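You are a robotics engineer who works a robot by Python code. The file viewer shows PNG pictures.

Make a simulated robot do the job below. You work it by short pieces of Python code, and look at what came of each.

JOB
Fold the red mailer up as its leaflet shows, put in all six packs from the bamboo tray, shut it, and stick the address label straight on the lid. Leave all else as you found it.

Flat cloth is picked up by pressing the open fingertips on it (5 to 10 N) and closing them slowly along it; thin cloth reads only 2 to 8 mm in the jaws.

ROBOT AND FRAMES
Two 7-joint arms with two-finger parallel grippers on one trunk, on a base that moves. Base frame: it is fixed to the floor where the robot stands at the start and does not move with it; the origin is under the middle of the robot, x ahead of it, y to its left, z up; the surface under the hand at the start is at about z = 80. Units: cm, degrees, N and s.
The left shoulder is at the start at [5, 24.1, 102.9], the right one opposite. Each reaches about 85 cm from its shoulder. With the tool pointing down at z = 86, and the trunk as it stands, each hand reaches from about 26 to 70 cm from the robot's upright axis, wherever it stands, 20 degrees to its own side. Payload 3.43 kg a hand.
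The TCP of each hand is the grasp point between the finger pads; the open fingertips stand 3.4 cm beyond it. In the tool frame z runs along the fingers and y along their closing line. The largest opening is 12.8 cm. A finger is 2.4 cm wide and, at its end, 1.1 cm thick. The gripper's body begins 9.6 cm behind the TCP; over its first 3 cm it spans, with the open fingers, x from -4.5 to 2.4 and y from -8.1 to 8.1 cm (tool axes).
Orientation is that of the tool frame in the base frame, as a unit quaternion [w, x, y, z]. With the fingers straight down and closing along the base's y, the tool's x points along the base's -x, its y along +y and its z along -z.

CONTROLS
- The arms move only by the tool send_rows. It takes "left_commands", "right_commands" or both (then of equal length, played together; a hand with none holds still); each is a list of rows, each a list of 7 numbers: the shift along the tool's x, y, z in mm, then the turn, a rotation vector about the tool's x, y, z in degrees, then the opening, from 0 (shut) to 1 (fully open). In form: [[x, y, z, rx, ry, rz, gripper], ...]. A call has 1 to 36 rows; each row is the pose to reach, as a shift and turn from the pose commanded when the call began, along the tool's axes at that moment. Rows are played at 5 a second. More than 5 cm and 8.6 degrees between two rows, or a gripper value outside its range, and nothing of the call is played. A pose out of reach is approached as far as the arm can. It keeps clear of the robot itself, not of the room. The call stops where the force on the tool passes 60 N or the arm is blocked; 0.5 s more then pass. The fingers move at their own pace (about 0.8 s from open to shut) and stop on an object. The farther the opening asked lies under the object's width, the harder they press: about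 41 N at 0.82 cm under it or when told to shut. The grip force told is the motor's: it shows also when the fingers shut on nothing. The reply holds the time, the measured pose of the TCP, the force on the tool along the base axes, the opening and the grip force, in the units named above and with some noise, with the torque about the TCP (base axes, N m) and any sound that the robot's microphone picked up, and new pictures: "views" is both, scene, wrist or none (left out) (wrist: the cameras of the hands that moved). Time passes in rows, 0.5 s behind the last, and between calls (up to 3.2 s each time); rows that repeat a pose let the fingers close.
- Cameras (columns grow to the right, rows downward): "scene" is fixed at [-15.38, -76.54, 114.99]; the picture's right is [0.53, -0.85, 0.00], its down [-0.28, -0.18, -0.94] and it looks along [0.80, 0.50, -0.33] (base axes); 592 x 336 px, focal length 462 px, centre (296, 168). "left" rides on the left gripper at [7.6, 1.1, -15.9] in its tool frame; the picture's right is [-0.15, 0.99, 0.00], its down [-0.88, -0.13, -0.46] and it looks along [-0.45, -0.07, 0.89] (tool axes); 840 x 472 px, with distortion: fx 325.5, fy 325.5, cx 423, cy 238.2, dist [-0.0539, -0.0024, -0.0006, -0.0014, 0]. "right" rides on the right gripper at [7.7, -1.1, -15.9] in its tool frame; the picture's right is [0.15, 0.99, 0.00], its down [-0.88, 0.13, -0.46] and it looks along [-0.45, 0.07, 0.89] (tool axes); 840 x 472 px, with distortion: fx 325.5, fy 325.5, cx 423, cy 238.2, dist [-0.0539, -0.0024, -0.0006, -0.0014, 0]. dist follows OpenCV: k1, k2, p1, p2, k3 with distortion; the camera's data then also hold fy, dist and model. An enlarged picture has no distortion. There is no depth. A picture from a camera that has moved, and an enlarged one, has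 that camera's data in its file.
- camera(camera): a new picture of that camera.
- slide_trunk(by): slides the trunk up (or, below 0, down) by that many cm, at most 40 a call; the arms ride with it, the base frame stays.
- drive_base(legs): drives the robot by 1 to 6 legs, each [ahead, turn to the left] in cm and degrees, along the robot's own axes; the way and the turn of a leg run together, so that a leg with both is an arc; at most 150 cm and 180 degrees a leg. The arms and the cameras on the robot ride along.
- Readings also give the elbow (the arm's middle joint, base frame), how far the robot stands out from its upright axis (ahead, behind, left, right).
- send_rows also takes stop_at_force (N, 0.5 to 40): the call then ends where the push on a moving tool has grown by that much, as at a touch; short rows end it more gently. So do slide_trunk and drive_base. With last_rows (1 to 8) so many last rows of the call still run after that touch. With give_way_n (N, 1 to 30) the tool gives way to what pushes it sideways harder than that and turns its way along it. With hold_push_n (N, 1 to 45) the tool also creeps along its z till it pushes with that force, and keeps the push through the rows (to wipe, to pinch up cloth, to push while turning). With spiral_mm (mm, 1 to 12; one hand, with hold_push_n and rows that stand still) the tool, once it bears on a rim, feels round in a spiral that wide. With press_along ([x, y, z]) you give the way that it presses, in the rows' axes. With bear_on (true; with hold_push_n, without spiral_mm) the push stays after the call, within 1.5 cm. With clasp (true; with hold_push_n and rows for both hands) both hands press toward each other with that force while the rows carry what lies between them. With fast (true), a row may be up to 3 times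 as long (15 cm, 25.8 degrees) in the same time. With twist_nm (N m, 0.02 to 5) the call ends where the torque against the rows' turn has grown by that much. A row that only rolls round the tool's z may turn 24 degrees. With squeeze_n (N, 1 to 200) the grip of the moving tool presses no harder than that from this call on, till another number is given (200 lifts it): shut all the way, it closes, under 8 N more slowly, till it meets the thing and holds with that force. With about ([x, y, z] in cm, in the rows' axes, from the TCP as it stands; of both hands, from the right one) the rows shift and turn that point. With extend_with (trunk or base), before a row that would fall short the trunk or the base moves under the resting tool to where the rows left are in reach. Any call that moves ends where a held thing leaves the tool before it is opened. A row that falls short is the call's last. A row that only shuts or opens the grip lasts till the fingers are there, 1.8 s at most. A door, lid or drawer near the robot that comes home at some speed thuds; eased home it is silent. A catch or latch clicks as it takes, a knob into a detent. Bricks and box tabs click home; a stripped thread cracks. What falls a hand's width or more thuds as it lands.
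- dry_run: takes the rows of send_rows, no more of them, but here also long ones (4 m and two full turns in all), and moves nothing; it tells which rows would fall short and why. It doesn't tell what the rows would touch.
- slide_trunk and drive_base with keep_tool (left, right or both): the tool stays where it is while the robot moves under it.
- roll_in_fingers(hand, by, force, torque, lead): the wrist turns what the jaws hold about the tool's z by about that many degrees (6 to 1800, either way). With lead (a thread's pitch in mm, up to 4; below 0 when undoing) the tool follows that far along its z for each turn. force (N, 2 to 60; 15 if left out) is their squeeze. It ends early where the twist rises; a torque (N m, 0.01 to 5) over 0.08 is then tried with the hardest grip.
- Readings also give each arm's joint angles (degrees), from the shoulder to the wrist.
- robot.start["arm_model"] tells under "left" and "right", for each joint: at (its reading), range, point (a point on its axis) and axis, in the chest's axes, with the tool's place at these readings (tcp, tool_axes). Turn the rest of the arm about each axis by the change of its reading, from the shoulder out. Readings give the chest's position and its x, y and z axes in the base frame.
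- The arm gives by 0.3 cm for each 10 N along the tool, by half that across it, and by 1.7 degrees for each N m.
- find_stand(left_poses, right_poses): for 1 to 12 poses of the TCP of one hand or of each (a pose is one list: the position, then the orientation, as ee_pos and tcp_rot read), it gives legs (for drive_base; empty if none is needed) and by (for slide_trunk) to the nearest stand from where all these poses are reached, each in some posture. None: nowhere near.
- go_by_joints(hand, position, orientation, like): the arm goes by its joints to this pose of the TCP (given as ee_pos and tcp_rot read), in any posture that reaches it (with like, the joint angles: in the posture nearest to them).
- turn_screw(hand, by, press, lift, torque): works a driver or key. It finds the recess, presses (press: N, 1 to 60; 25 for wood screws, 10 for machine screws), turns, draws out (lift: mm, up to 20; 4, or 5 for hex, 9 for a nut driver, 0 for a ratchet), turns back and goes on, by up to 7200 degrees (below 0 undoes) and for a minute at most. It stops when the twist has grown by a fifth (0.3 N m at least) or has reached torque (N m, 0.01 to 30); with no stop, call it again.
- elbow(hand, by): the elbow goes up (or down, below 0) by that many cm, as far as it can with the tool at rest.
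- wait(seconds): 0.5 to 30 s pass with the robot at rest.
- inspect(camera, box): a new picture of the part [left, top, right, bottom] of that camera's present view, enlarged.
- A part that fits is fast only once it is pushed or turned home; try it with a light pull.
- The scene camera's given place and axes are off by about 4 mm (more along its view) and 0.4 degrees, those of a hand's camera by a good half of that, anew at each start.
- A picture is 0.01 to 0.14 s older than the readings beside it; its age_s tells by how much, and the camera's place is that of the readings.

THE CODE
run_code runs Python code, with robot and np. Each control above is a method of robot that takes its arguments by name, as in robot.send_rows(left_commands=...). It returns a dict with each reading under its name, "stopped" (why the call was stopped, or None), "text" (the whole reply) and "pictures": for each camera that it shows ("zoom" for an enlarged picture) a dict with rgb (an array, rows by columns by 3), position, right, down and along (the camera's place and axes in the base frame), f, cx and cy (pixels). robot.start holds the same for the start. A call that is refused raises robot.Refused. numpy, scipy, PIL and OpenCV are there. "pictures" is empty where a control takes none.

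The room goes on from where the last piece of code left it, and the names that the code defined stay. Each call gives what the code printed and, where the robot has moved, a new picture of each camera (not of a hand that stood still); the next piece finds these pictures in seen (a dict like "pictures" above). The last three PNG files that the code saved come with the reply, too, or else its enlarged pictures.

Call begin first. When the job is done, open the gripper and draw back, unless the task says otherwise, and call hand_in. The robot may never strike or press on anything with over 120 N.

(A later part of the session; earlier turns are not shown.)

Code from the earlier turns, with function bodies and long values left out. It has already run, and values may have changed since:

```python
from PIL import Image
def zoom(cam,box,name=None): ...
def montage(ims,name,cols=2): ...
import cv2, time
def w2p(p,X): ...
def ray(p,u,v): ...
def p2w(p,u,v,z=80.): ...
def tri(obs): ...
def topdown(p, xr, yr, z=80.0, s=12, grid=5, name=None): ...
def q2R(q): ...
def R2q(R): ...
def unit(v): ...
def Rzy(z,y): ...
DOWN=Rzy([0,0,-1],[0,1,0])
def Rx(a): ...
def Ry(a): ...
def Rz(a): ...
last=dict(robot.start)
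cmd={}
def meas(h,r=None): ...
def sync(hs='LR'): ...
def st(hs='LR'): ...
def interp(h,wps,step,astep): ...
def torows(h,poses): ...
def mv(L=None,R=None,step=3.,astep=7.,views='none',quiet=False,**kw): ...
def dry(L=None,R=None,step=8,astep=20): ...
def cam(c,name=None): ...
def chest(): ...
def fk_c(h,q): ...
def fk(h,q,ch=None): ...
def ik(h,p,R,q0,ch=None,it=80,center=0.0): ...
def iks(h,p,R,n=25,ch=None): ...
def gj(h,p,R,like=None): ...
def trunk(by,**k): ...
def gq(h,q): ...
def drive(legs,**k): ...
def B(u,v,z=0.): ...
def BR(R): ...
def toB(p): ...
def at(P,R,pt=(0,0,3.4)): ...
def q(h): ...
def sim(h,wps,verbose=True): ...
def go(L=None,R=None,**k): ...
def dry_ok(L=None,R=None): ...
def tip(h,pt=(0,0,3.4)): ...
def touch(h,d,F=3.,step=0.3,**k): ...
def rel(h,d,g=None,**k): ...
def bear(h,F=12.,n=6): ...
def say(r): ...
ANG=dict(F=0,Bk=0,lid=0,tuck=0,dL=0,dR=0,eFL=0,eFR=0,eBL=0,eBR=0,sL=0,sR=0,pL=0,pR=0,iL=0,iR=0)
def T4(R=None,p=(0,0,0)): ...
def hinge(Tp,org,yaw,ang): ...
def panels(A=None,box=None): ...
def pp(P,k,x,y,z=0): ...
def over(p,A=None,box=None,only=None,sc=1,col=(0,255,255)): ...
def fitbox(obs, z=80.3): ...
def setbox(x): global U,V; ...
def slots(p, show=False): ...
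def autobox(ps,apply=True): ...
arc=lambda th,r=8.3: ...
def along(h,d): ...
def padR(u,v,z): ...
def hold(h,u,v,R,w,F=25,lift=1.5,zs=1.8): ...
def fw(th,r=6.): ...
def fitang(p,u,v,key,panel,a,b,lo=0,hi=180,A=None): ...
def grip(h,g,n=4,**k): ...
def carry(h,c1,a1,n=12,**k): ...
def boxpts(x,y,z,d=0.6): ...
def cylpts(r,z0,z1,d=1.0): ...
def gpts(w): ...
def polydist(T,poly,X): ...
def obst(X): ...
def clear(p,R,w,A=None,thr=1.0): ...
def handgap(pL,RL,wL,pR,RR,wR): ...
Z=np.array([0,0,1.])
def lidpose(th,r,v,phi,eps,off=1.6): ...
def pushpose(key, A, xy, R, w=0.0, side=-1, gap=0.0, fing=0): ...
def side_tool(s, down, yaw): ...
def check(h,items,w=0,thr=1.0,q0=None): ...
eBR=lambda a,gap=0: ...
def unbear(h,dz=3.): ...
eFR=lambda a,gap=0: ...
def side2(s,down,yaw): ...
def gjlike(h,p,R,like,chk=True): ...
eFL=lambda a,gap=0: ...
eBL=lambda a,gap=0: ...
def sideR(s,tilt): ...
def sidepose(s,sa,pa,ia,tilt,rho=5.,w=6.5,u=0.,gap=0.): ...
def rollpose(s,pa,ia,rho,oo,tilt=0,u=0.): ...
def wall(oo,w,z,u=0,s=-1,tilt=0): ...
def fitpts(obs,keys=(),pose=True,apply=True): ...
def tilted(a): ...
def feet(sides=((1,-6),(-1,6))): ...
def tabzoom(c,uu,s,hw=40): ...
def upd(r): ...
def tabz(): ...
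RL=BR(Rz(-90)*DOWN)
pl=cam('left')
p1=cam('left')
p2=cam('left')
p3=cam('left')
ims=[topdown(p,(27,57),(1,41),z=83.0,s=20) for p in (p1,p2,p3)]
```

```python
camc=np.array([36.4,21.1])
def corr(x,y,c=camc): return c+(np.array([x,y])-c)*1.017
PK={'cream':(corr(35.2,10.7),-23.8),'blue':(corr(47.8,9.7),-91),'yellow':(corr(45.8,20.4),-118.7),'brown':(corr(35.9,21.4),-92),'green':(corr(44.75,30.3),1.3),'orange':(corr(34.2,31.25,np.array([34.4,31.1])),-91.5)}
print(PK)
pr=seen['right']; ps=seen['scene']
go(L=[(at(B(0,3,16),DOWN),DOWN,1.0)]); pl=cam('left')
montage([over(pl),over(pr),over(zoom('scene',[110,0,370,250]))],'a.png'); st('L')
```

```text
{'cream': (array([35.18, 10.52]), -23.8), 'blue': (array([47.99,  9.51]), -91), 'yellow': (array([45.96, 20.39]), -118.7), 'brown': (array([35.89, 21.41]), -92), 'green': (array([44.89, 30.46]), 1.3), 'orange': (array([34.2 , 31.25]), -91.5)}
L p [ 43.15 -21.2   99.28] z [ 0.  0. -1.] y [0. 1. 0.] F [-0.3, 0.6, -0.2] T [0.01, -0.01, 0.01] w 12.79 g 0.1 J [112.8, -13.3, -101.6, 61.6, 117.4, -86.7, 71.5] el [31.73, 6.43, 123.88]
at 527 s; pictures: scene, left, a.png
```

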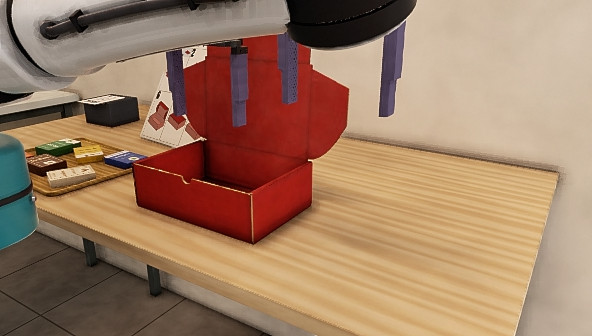

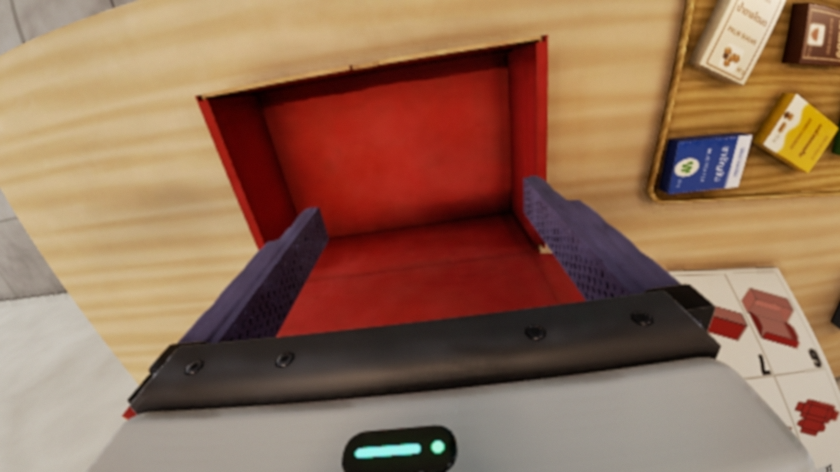

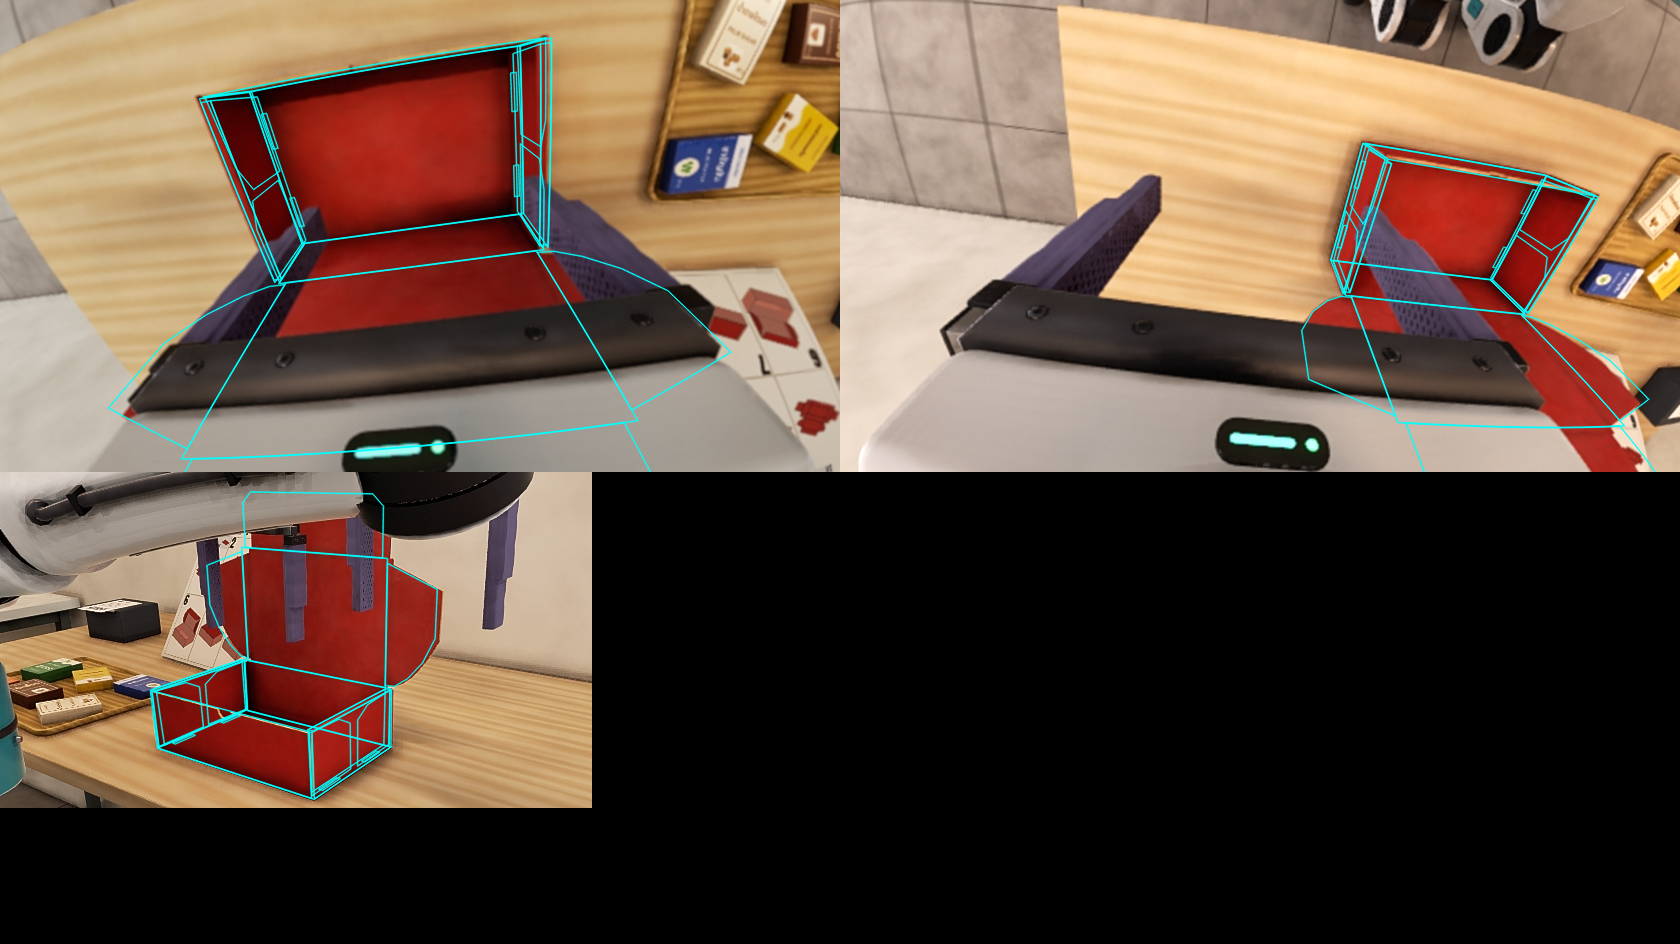

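```python
setbox([43.0,-24.25,0.0]); ANG['lid']=-2
dry(L=[(at(B(1.8,-4,12),DOWN),DOWN),(at(B(1.8,-4,1.3),DOWN),DOWN)],step=3)
for k,(c,a) in PK.items():
    R=Rz(a)*DOWN; print(k,end=' '); dry(L=[([40,10,100],DOWN),(at([c[0],c[1],92],R),R),(at([c[0],c[1],81.3],R),R)],step=4,astep=12)
```

```text
dry 7 left hand would fall short: row 1, 2, 3, 4, 5, 6, 7 (row 1: the arm would meet the robot's body; short by 0.9 cm and 0.0 degrees; no clear posture reaches the last pose from here; it does with the tool turned by [-15.0, 0.0, 0.0] degrees about the base axes; with extend_with the robot looks for a place from which the rows are in reach)
cream dry 13 every row is in reach
blue dry 19 every row is in reach
yellow dry 21 every row is in reach
brown dry 19 every row is in reach
green dry 17 every row is in reach
orange dry 19 every row is in reach
at 527 s; pictures: scene
```

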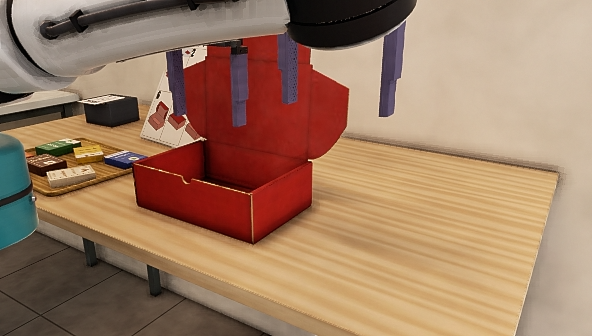

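```python
go(L=[([38,8,102],DOWN,1.0)])
drive([[-1,-11]])
dry(L=[(at(B(1.8,8,13),DOWN),DOWN),(at(B(1.8,-4,12),DOWN),DOWN),(at(B(1.8,-4,1.3),DOWN),DOWN)],step=3)
for k,(c,a) in PK.items():
    R=Rz(a)*DOWN; print(k,end=' '); dry(L=[([40,10,100],DOWN),(at([c[0],c[1],92],R),R),(at([c[0],c[1],81.3],R),R)],step=4,astep=12)
```

```text
[-1.79, -8.91, -10.6] [43.1, 28.0, 50.0, 60.2]
dry 16 every row is in reach
cream dry 8 every row is in reach
blue dry 14 every row is in reach
yellow dry 16 every row is in reach
brown dry 14 every row is in reach
green dry 12 every row is in reach
orange dry 14 every row is in reach
at 531 s; pictures: scene, right, left
```

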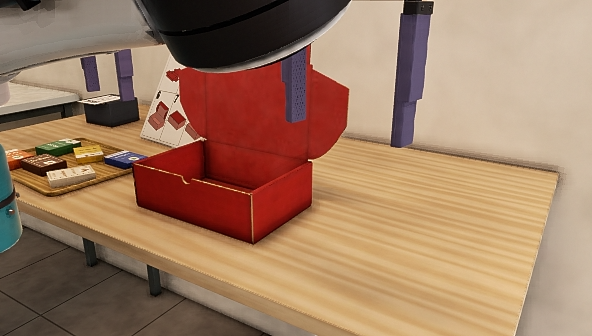

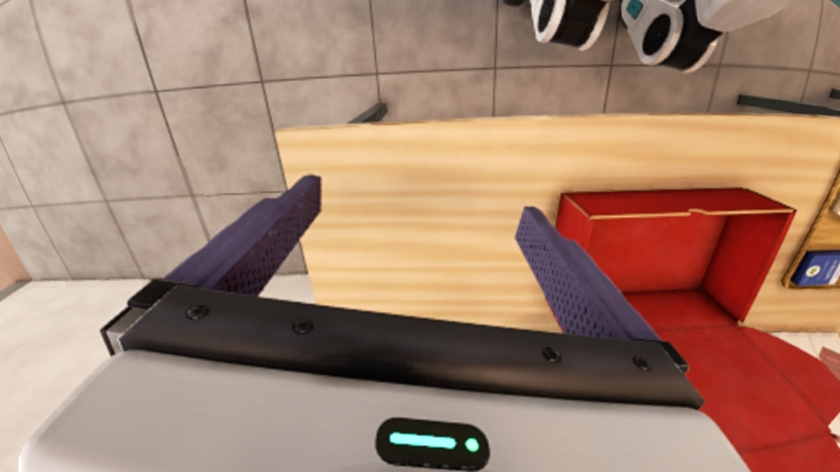

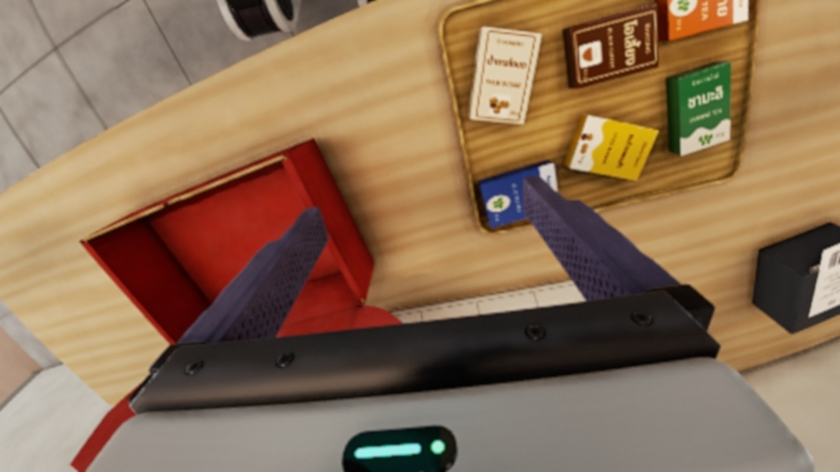

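```python
def packover(p,k,z=82.4):
    c,a=PK[k]; im=np.ascontiguousarray(p['rgb']).copy()
    X=np.array([Rz(a).apply([x,y,0])+[c[0],c[1],z] for x,y in ((-4.3,-2.92),(4.3,-2.92),(4.3,2.92),(-4.3,2.92))])
    cv2.polylines(im,[np.round((w2p(p,X)-0.5)*16).astype(np.int32)],True,(0,255,255),1,cv2.LINE_AA,4); return im
def hover(k,w=7.8):
    c,a=PK[k]; R=Rz(a)*DOWN
    go(L=[(at([c[0],c[1],92],R),R,w/12.8),(at([c[0],c[1],85],R),R,w/12.8)],step=4); return packover(cam('left'),k)
def pick(k,z=81.35):
    c,a=PK[k]; R=Rz(a)*DOWN
    r=mv(L=[(at([c[0],c[1],z],R),R)],step=0.5,stop_at_force=4,quiet=True)
    if r['stopped']: print('touch at',tip('L')); return False
    grip('L',0,n=7,squeeze_n=12); print(k,'width',last['left_width'],last['left_finger_force'],last['left_force'])
    if not 5.2<last['left_width']<6.3: return False
    go(L=[(cmd['L'][0]+Z*2,None)],step=1); go(L=[(cmd['L'][0]+Z*9.5,None)]); print('width',last['left_width'],last['left_force'])
    return True
a=hover('cream'); Image.fromarray(a).save('a.png')
```

```text
at 533 s; pictures: scene, left, a.png
```

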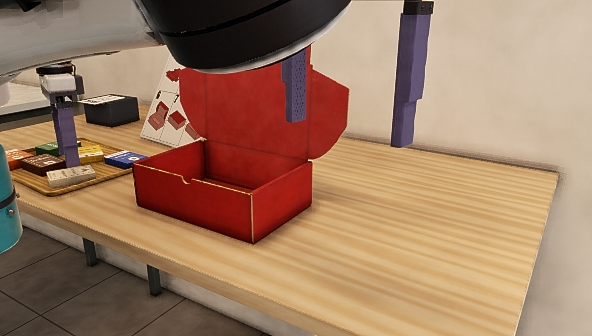

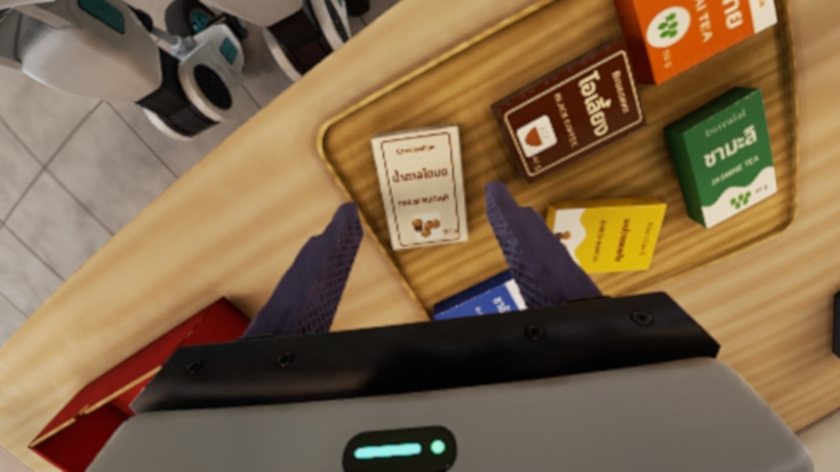

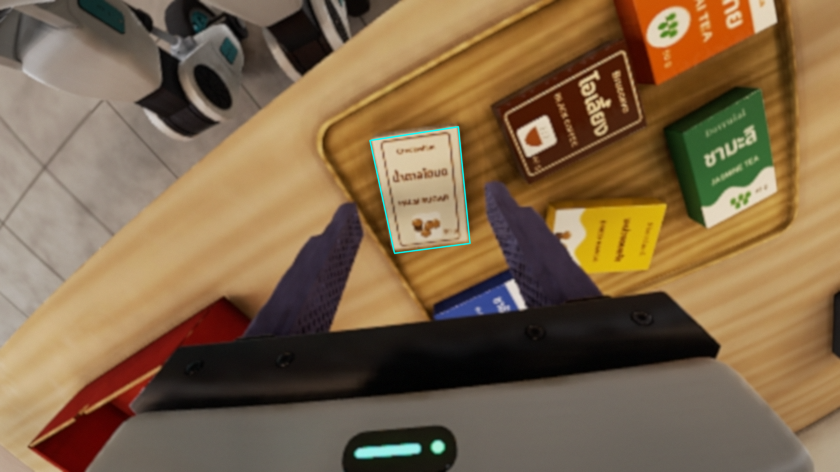

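```python
def place(v,layer,u=1.6):
    R=BR(DOWN); zt=0.3+2.05*layer+0.95
    go(L=[(at([41,5,93],R),R),(at(B(u,8,12.5),R),R),(at(B(u,v,12),R),R)],step=4)
    go(L=[(at(B(u,v,zt+1.2),R),R)],step=2)
    r=mv(L=[(at(B(u,v,zt-0.6),R),R)],step=0.2,stop_at_force=2.5,quiet=True)
    print('placed at',toB(tip('L')),'expected',zt,last['left_force'],last['left_width'])
    grip('L',6.9/12.8,n=4); sync('L')
    go(L=[(cmd['L'][0]+Z*3,None)],step=1); go(L=[(at(B(u,v,12),R),R)])
    p=cam('left'); go(L=[(at([41,2,94],R),R)],step=4); return p
if pick('cream'):
    p=place(-3.95,0); Image.fromarray(p['rgb']).save('a.png')
```

```text
cream width 5.74 11.4 [0.4, 0.5, -0.4]
STOPPED stopped in row 2 (left hand): the held thing left the tool; the commanded pose is now the measured one
width 2.19 [0.2, 0.4, 0.7]
placed at [ 1.56 -3.94  0.69] expected 1.25 [0.6, 0.1, -0.5] 0.0
at 553 s; pictures: scene, left, a.png
```

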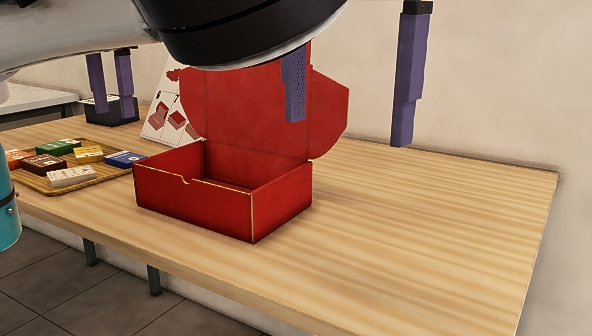

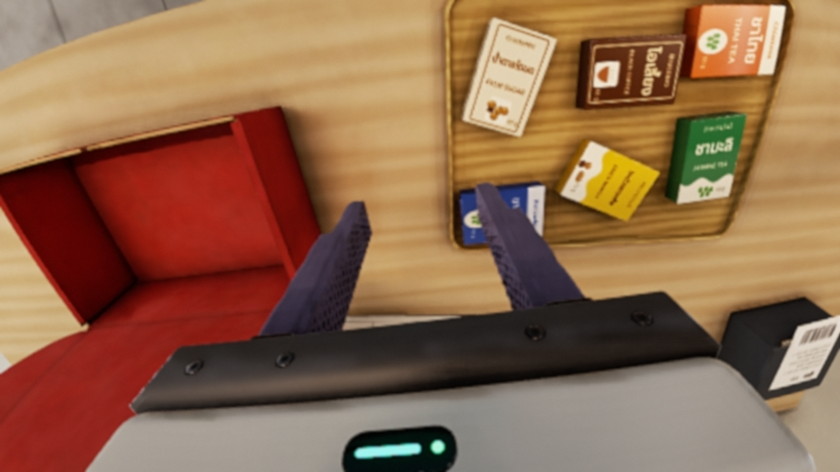

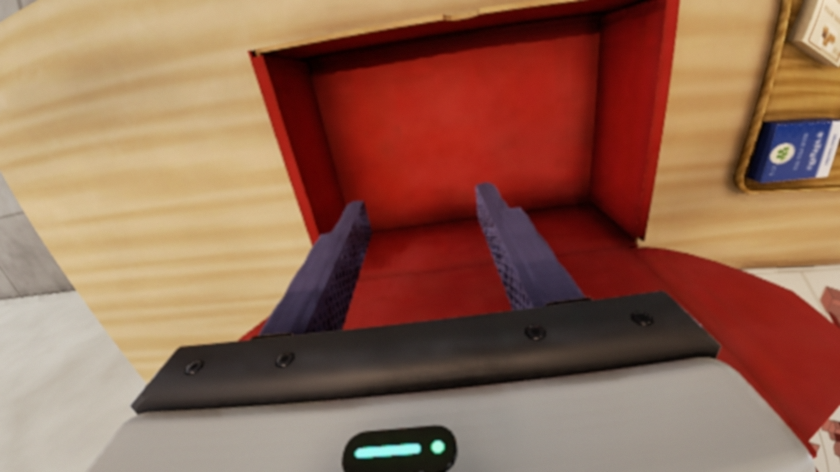

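```python
R=DOWN
go(L=[(at([45.9,20.4,88],R),R,0),(at([45.9,20.4,83.6],R),R,0),(None,),(None,)],squeeze_n=30)
touch('L',[0,0,-2.5],F=2,step=0.12); print('pack top',tip('L'))
go(L=[(cmd['L'][0]+Z*2,None),(at([41.9,13.8,84.5],R),R,0),(at([41.9,13.8,81.6],R),R,0)],step=1.5)
touch('L',[0,0,-1.8],F=2,step=0.12); print('tray floor',tip('L'))
go(L=[(cmd['L'][0]+Z*4,None),([42,16,100],DOWN,1.0)])
p3=cam('left'); topdown(p3,(27,57),(1,41),z=82.2,s=20,name='a.png');
```

```text
STOPPED stopped in row 15 (left hand): the force on the tool changed by as much as was asked; the commanded pose now lies on the row's line, as far along as the tool got
pack top [46.14 20.43 82.28]
STOPPED stopped in row 11 (left hand): the force on the tool changed by as much as was asked; the commanded pose now lies on the row's line, as far along as the tool got
tray floor [41.94 13.7  80.38]
at 567 s; pictures: scene, left, a.png
```

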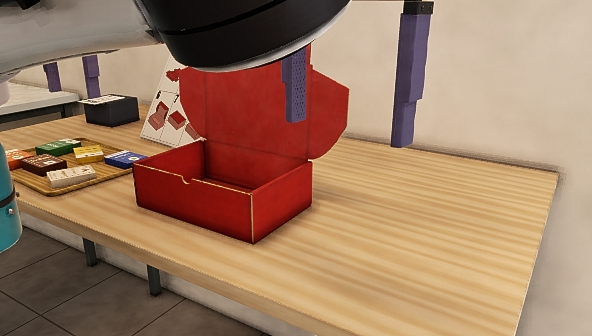

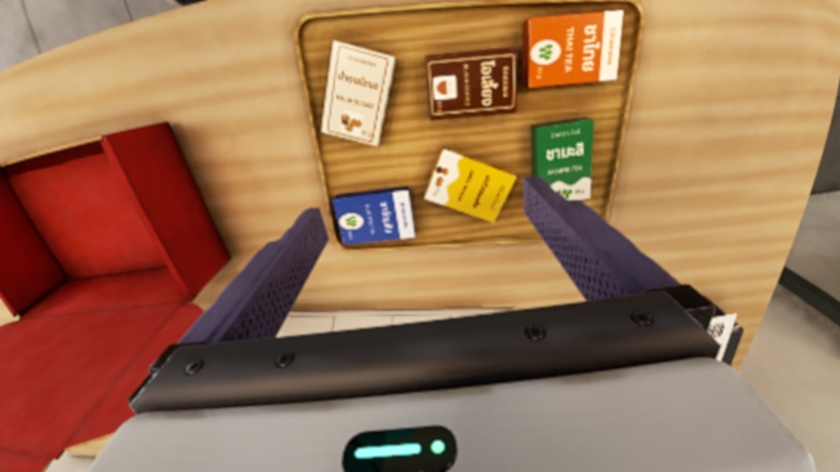

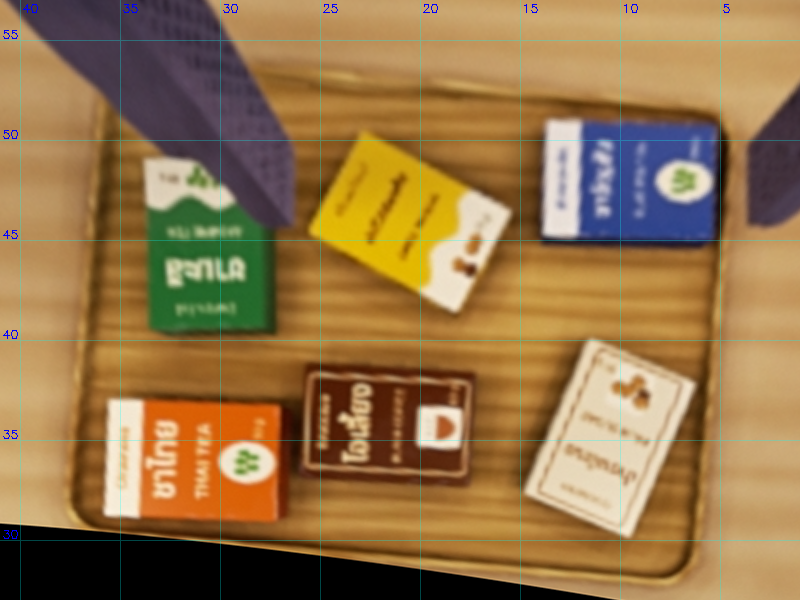

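```python
def pick(k,z=80.55,F=20):
    c,a=PK[k]; R=Rz(a)*DOWN
    r=mv(L=[(at([c[0],c[1],z],R),R)],step=0.4,stop_at_force=3,quiet=True)
    if r['stopped']:
        print('touch at',tip('L'))
        if tip('L')[2]>80.8: return False
    grip('L',0,n=7,squeeze_n=F); print(k,'width',last['left_width'],last['left_finger_force'],last['left_force'],tip('L'))
    if not 5.2<last['left_width']<6.3: return False
    r=go(L=[(cmd['L'][0]+Z*1.5,None)],step=0.5)
    if r['stopped'] or last['left_width']<5.2: return False
    print('lifted',last['left_width'],last['left_force'])
    r=go(L=[(cmd['L'][0]+Z*10.5,None)]); print('width',last['left_width'],last['left_force'])
    return not r['stopped'] and last['left_width']>5.2
def place(v,layer,u=1.6):
    R=BR(DOWN); zt=0.35+1.9*layer+0.15
    r=go(L=[(at([41,5,93],R),R),(at(B(u,8,12.5),R),R),(at(B(u,v,12),R),R)],step=3.5)
    assert not r['stopped'] and last['left_width']>5.2
    go(L=[(at(B(u,v,zt+1.2),R),R)],step=2)
    r=mv(L=[(at(B(u,v,zt-0.4),R),R)],step=0.15,stop_at_force=2.5,quiet=True)
    print('placed at',toB(tip('L')),'expected',zt,last['left_force'],last['left_width'])
    grip('L',6.8/12.8,n=4); sync('L')
    go(L=[(cmd['L'][0]+Z*3,None)],step=1); go(L=[(at(B(u,v,12),R),R)])
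    p=cam('left'); go(L=[(at([41,2,94],R),R)],step=4); return p
PK['yellow']=(np.array([45.95,20.5]),-118.7); PK['brown']=(np.array([35.85,21.55]),-92); PK['green']=(np.array([44.85,30.65]),1.5); PK['orange']=(np.array([34.1,31.35]),-91.5); PK['cream']=(np.array([35.1,10.55]),-23.3)
a=hover('yellow'); ok=pick('yellow'); print(ok)
montage([a,cam('left')['rgb']],'a.png')
```

```text
yellow width 5.74 18.9 [0.0, 0.0, -0.4] [45.9  20.6  80.58]
lifted 5.74 [0.6, 0.3, -0.9]
width 5.74 [-0.2, 0.1, -0.3]
True
at 579 s; pictures: scene, left, a.png
```

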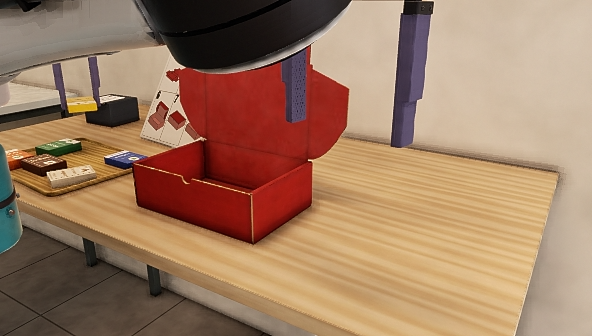

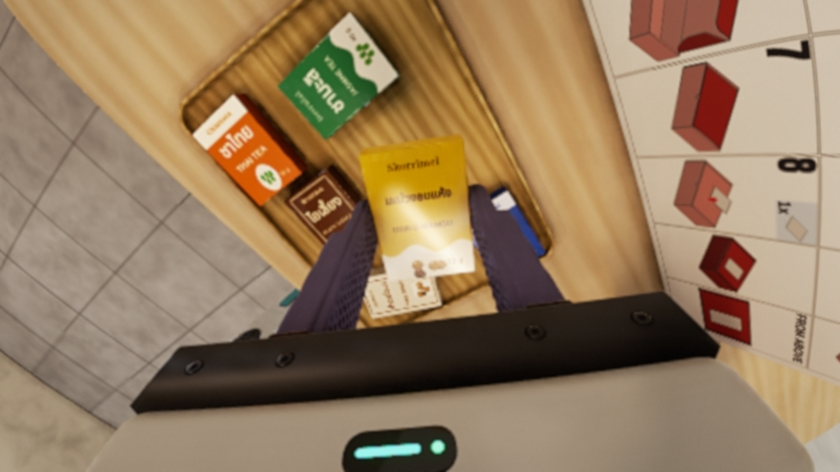

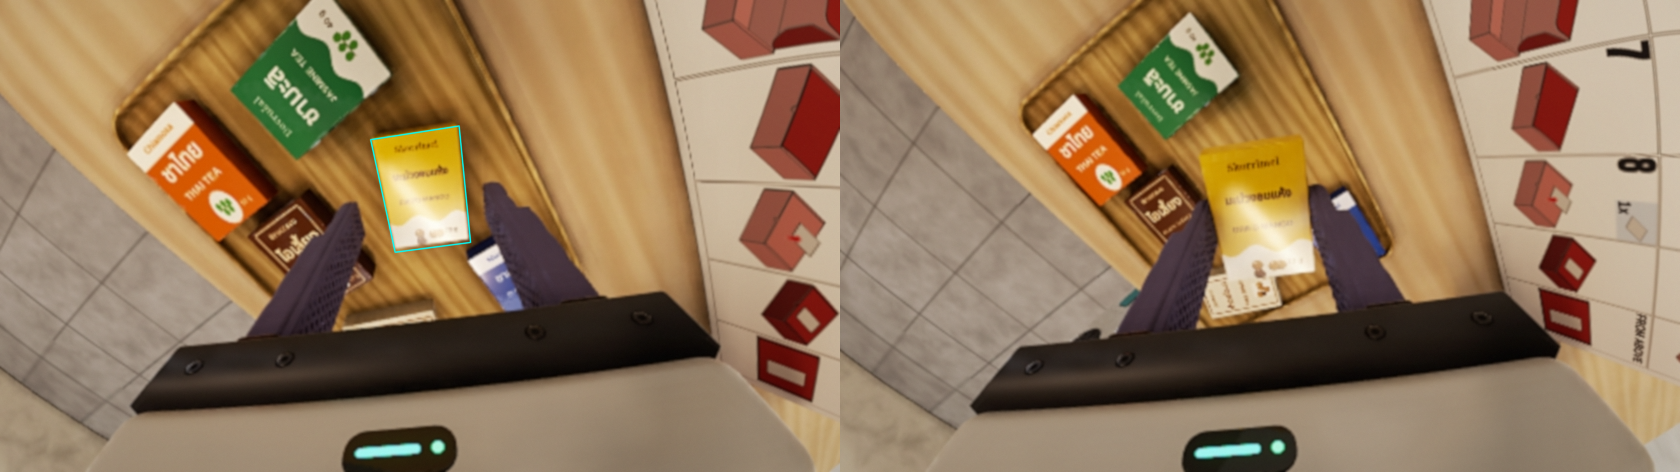

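```python
p=place(-3.95,0); ims=[p['rgb']]
ims.append(hover('brown'))
if pick('brown'): ims.append(place(3.95,0)['rgb'])
montage(ims,'a.png')
```

```text
STOPPED stopped in row 11 (left hand): the force on the tool changed by as much as was asked; the commanded pose now lies on the row's line, as far along as the tool got
placed at [ 1.55 -3.87  0.57] expected 0.5 [0.4, 0.1, 0.6] 5.74
brown width 5.73 20.0 [-0.6, 0.4, -0.4] [36.01 21.55 80.69]
lifted 5.73 [0.7, 0.0, -1.6]
width 5.73 [-0.8, -0.5, -0.4]
STOPPED stopped in row 11 (left hand): the force on the tool changed by as much as was asked; the commanded pose now lies on the row's line, as far along as the tool got
placed at [1.63 3.91 0.33] expected 0.5 [0.3, 0.8, 0.4] 5.73
at 621 s; pictures: scene, left, a.png
```

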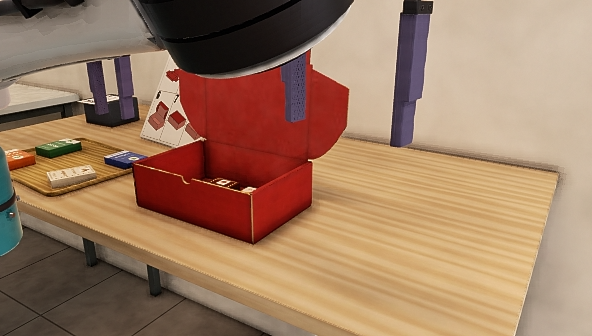

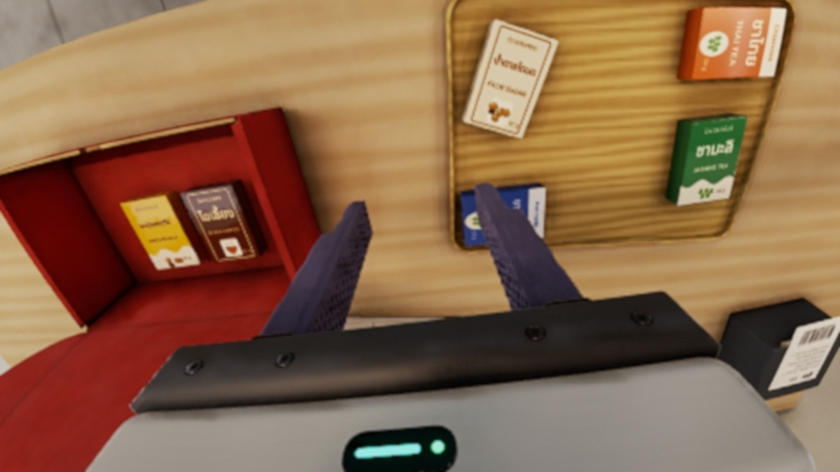

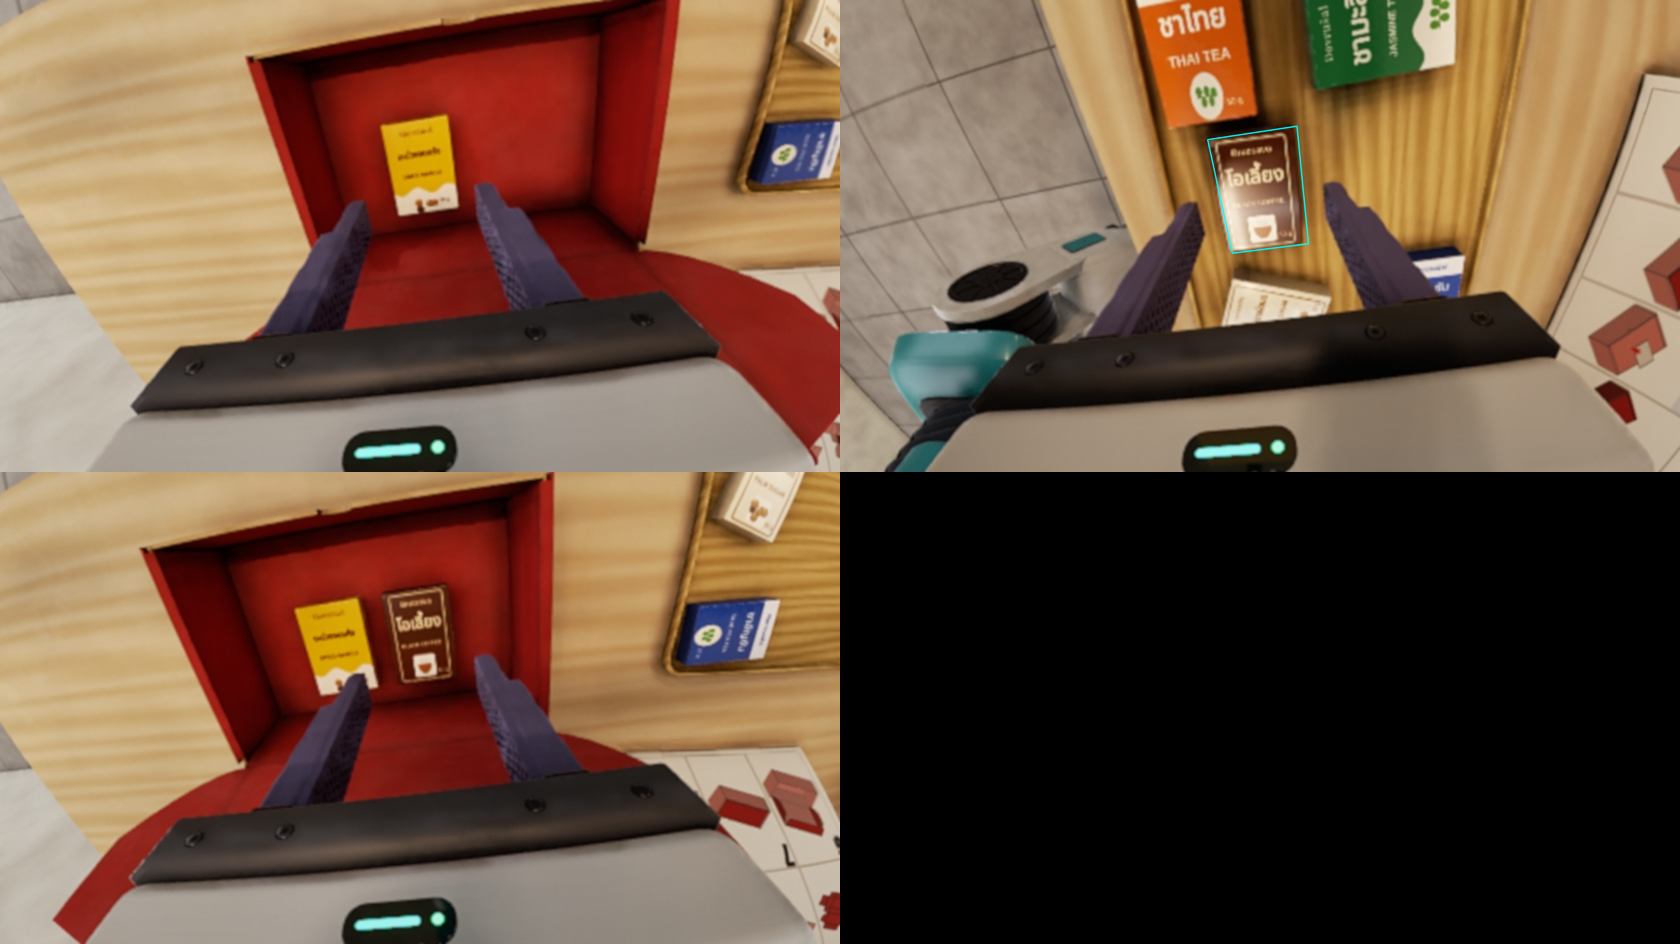

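```python
ims=[hover('green',7.0)]
if pick('green'): ims.append(place(-3.95,1)['rgb'])
def slide(k,d):
    c,a=PK[k]; R=Rz(a)*DOWN; im=hover(k,7.4)
    r=mv(L=[(at([c[0],c[1],81.35],R),R)],step=0.4,stop_at_force=3,quiet=True)
    if r['stopped']: print('touch at',tip('L'))
    grip('L',0,n=7,squeeze_n=9); print(k,last['left_width'])
    assert last['left_width']>5.2
    r=mv(L=[(cmd['L'][0]+[d[0],d[1],0],None)],step=0.5,quiet=True)
    grip('L',7.4/12.8,n=4); t=tip('L'); PK[k]=(t[:2].copy(),a); sync('L'); print(k,'now',t)
    return im
slide('orange',(3.0,-2.0))
go(L=[(cmd['L'][0]+Z*3.5,None)]); ims.append(packover(cam('left'),'orange'))
montage(ims,'a.png')
```

```text
green width 5.66 17.0 [-1.3, -0.6, 0.5] [44.6  30.62 80.81]
lifted 5.66 [-0.2, 1.2, 0.1]
width 5.66 [0.3, -0.6, 0.1]
STOPPED stopped in row 10 (left hand): the force on the tool changed by as much as was asked; the commanded pose now lies on the row's line, as far along as the tool got
placed at [ 1.64 -3.86  2.53] expected 2.4 [0.2, 0.4, 0.0] 5.66
orange 5.72
orange now [37.18 29.25 81.2 ]
at 657 s; pictures: scene, left, a.png
```

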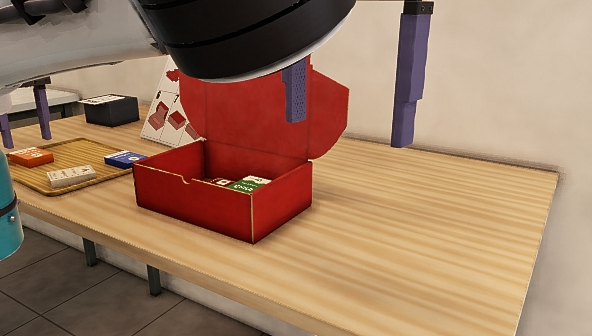

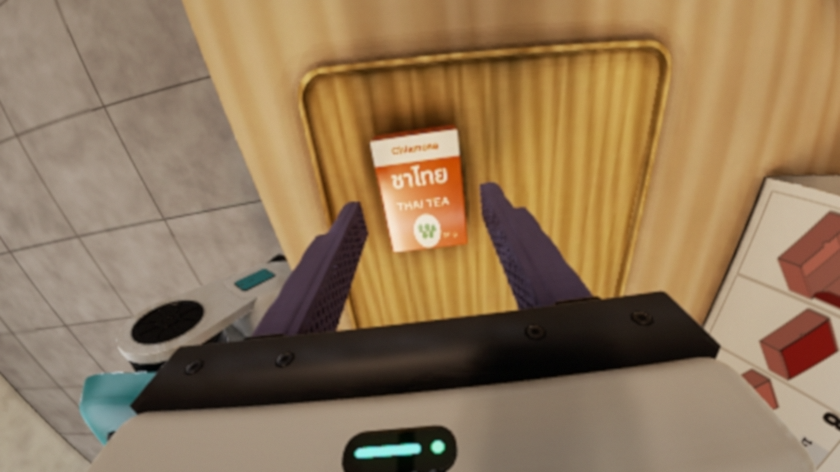

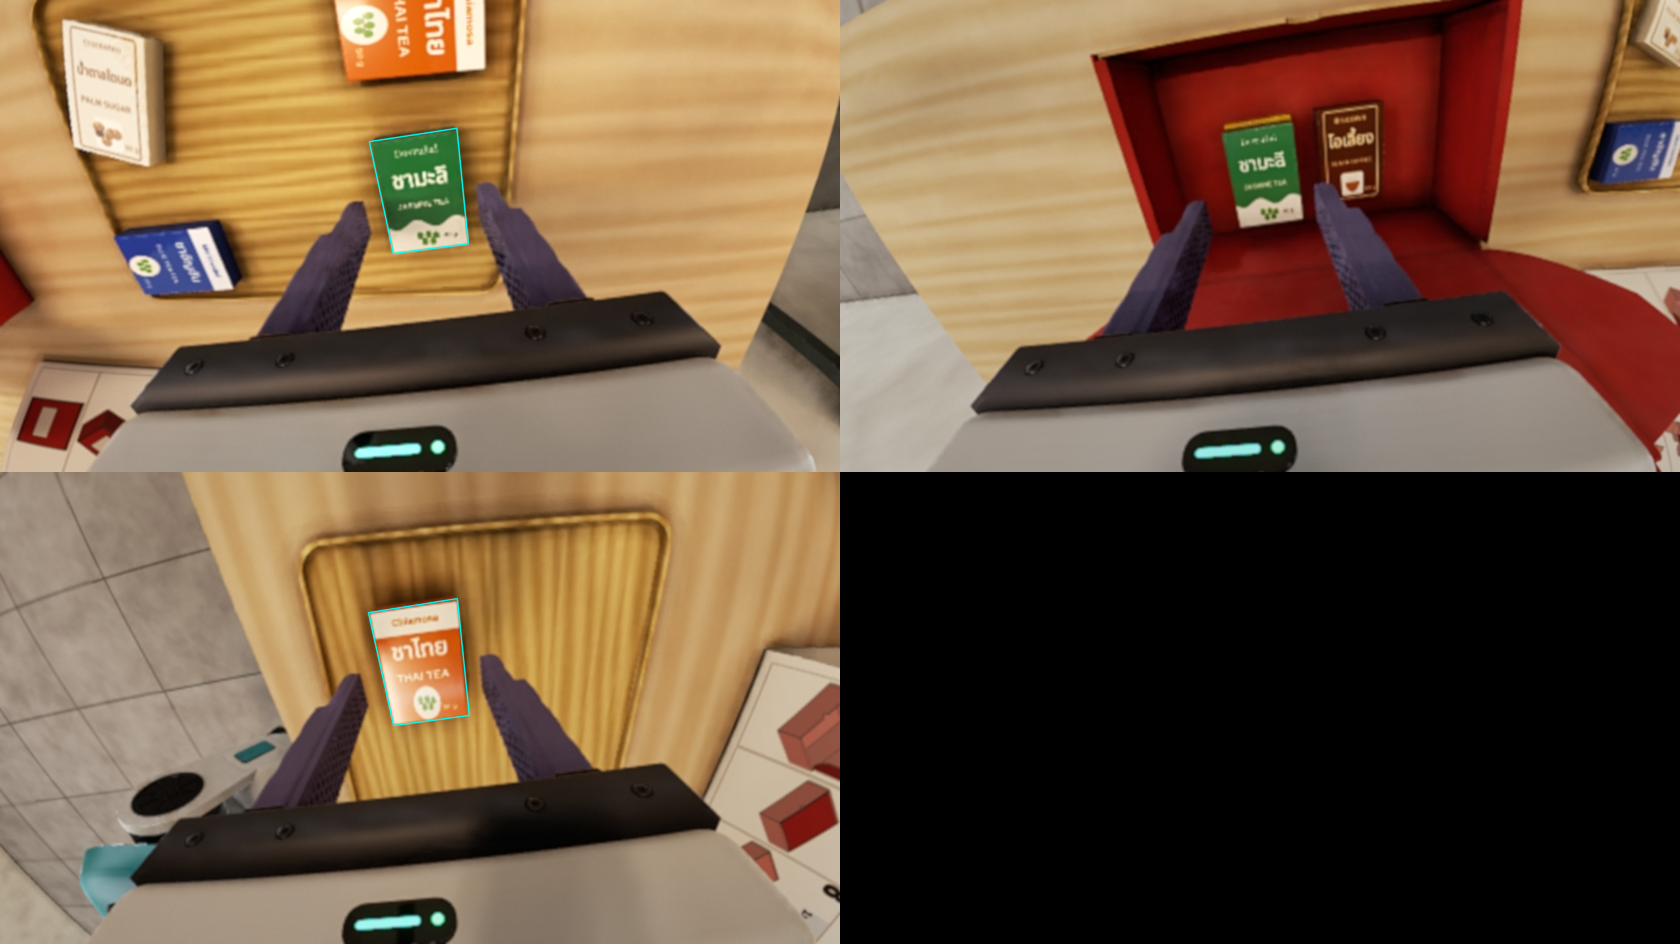

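```python
ims=[]
assert pick('orange'); ims.append(place(3.95,1)['rgb'])
ims.append(slide('cream',(1.5,4.5)))
assert pick('cream'); ims.append(place(-3.95,2)['rgb'])
montage(ims,'a.png')
```

```text
orange width 5.66 18.7 [0.2, 0.2, 0.1] [37.21 29.28 80.65]
lifted 5.65 [0.1, -0.1, -1.3]
width 5.65 [0.2, -0.2, 0.2]
STOPPED stopped in row 8 (left hand): the force on the tool changed by as much as was asked; the commanded pose now lies on the row's line, as far along as the tool got
placed at [1.87 4.13 2.76] expected 2.4 [0.2, -0.8, 0.9] 5.65
cream 5.75
cream now [36.58 14.98 81.32]
cream width 5.73 20.2 [0.8, 0.2, -0.2] [36.53 14.98 80.64]
lifted 5.73 [0.6, 0.3, -1.5]
width 5.73 [0.4, -0.1, -1.3]
STOPPED stopped in row 9 (left hand): the force on the tool changed by as much as was asked; the commanded pose now lies on the row's line, as far along as the tool got
placed at [ 1.69 -3.95  4.58] expected 4.3 [0.2, 0.5, 1.8] 5.73
at 708 s; pictures: scene, left, a.png
```

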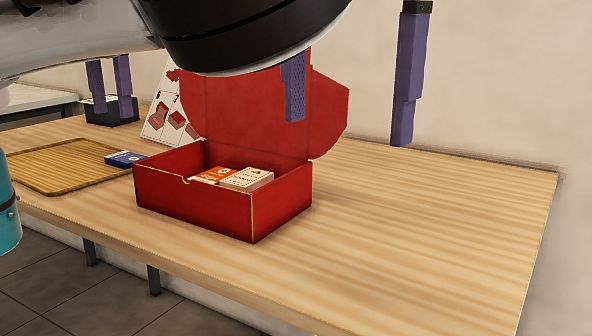

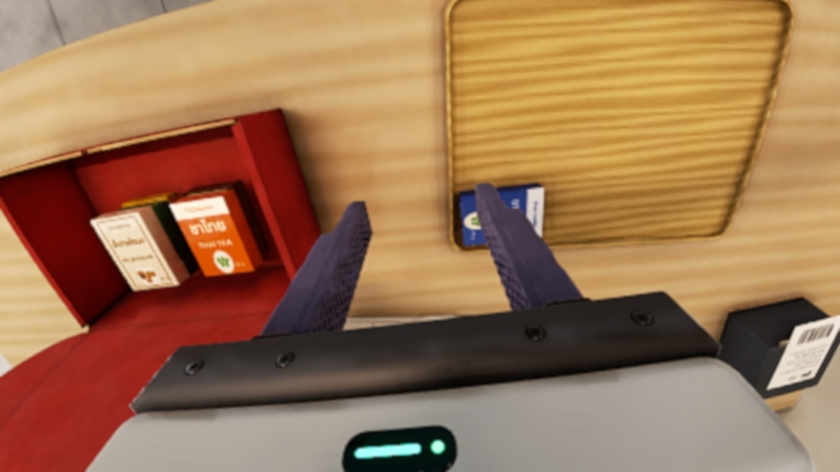

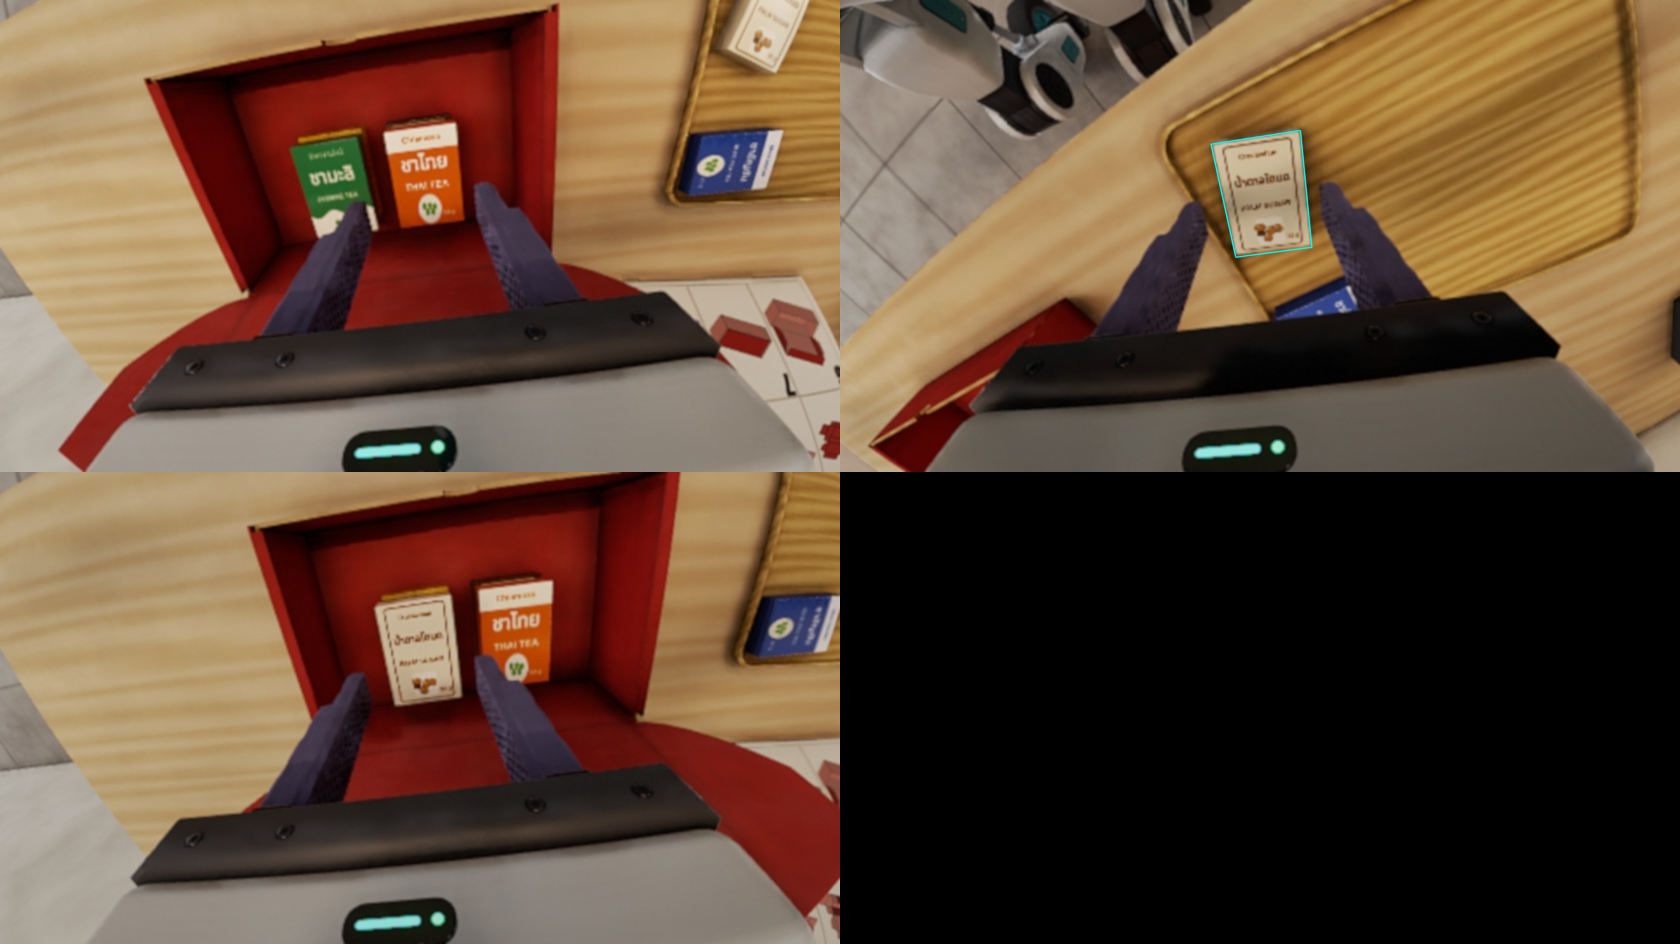

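```python
ims=[slide('blue',(-3.5,4.0))]
assert pick('blue'); ims.append(place(3.95,2)['rgb'])
montage(ims,'a.png')
```

```text
blue 5.71
blue now [44.52 13.55 81.36]
blue width 5.63 17.2 [-1.0, 0.7, 0.3] [44.34 13.47 80.45]
lifted 5.63 [0.1, -0.4, 0.0]
width 5.63 [0.0, 0.0, -0.2]
STOPPED stopped in row 6 (left hand): the force on the tool changed by as much as was asked; the commanded pose now lies on the row's line, as far along as the tool got
placed at [1.67 3.75 4.92] expected 4.3 [-0.5, -0.6, 1.5] 5.63
at 740 s; pictures: scene, left, a.png
```

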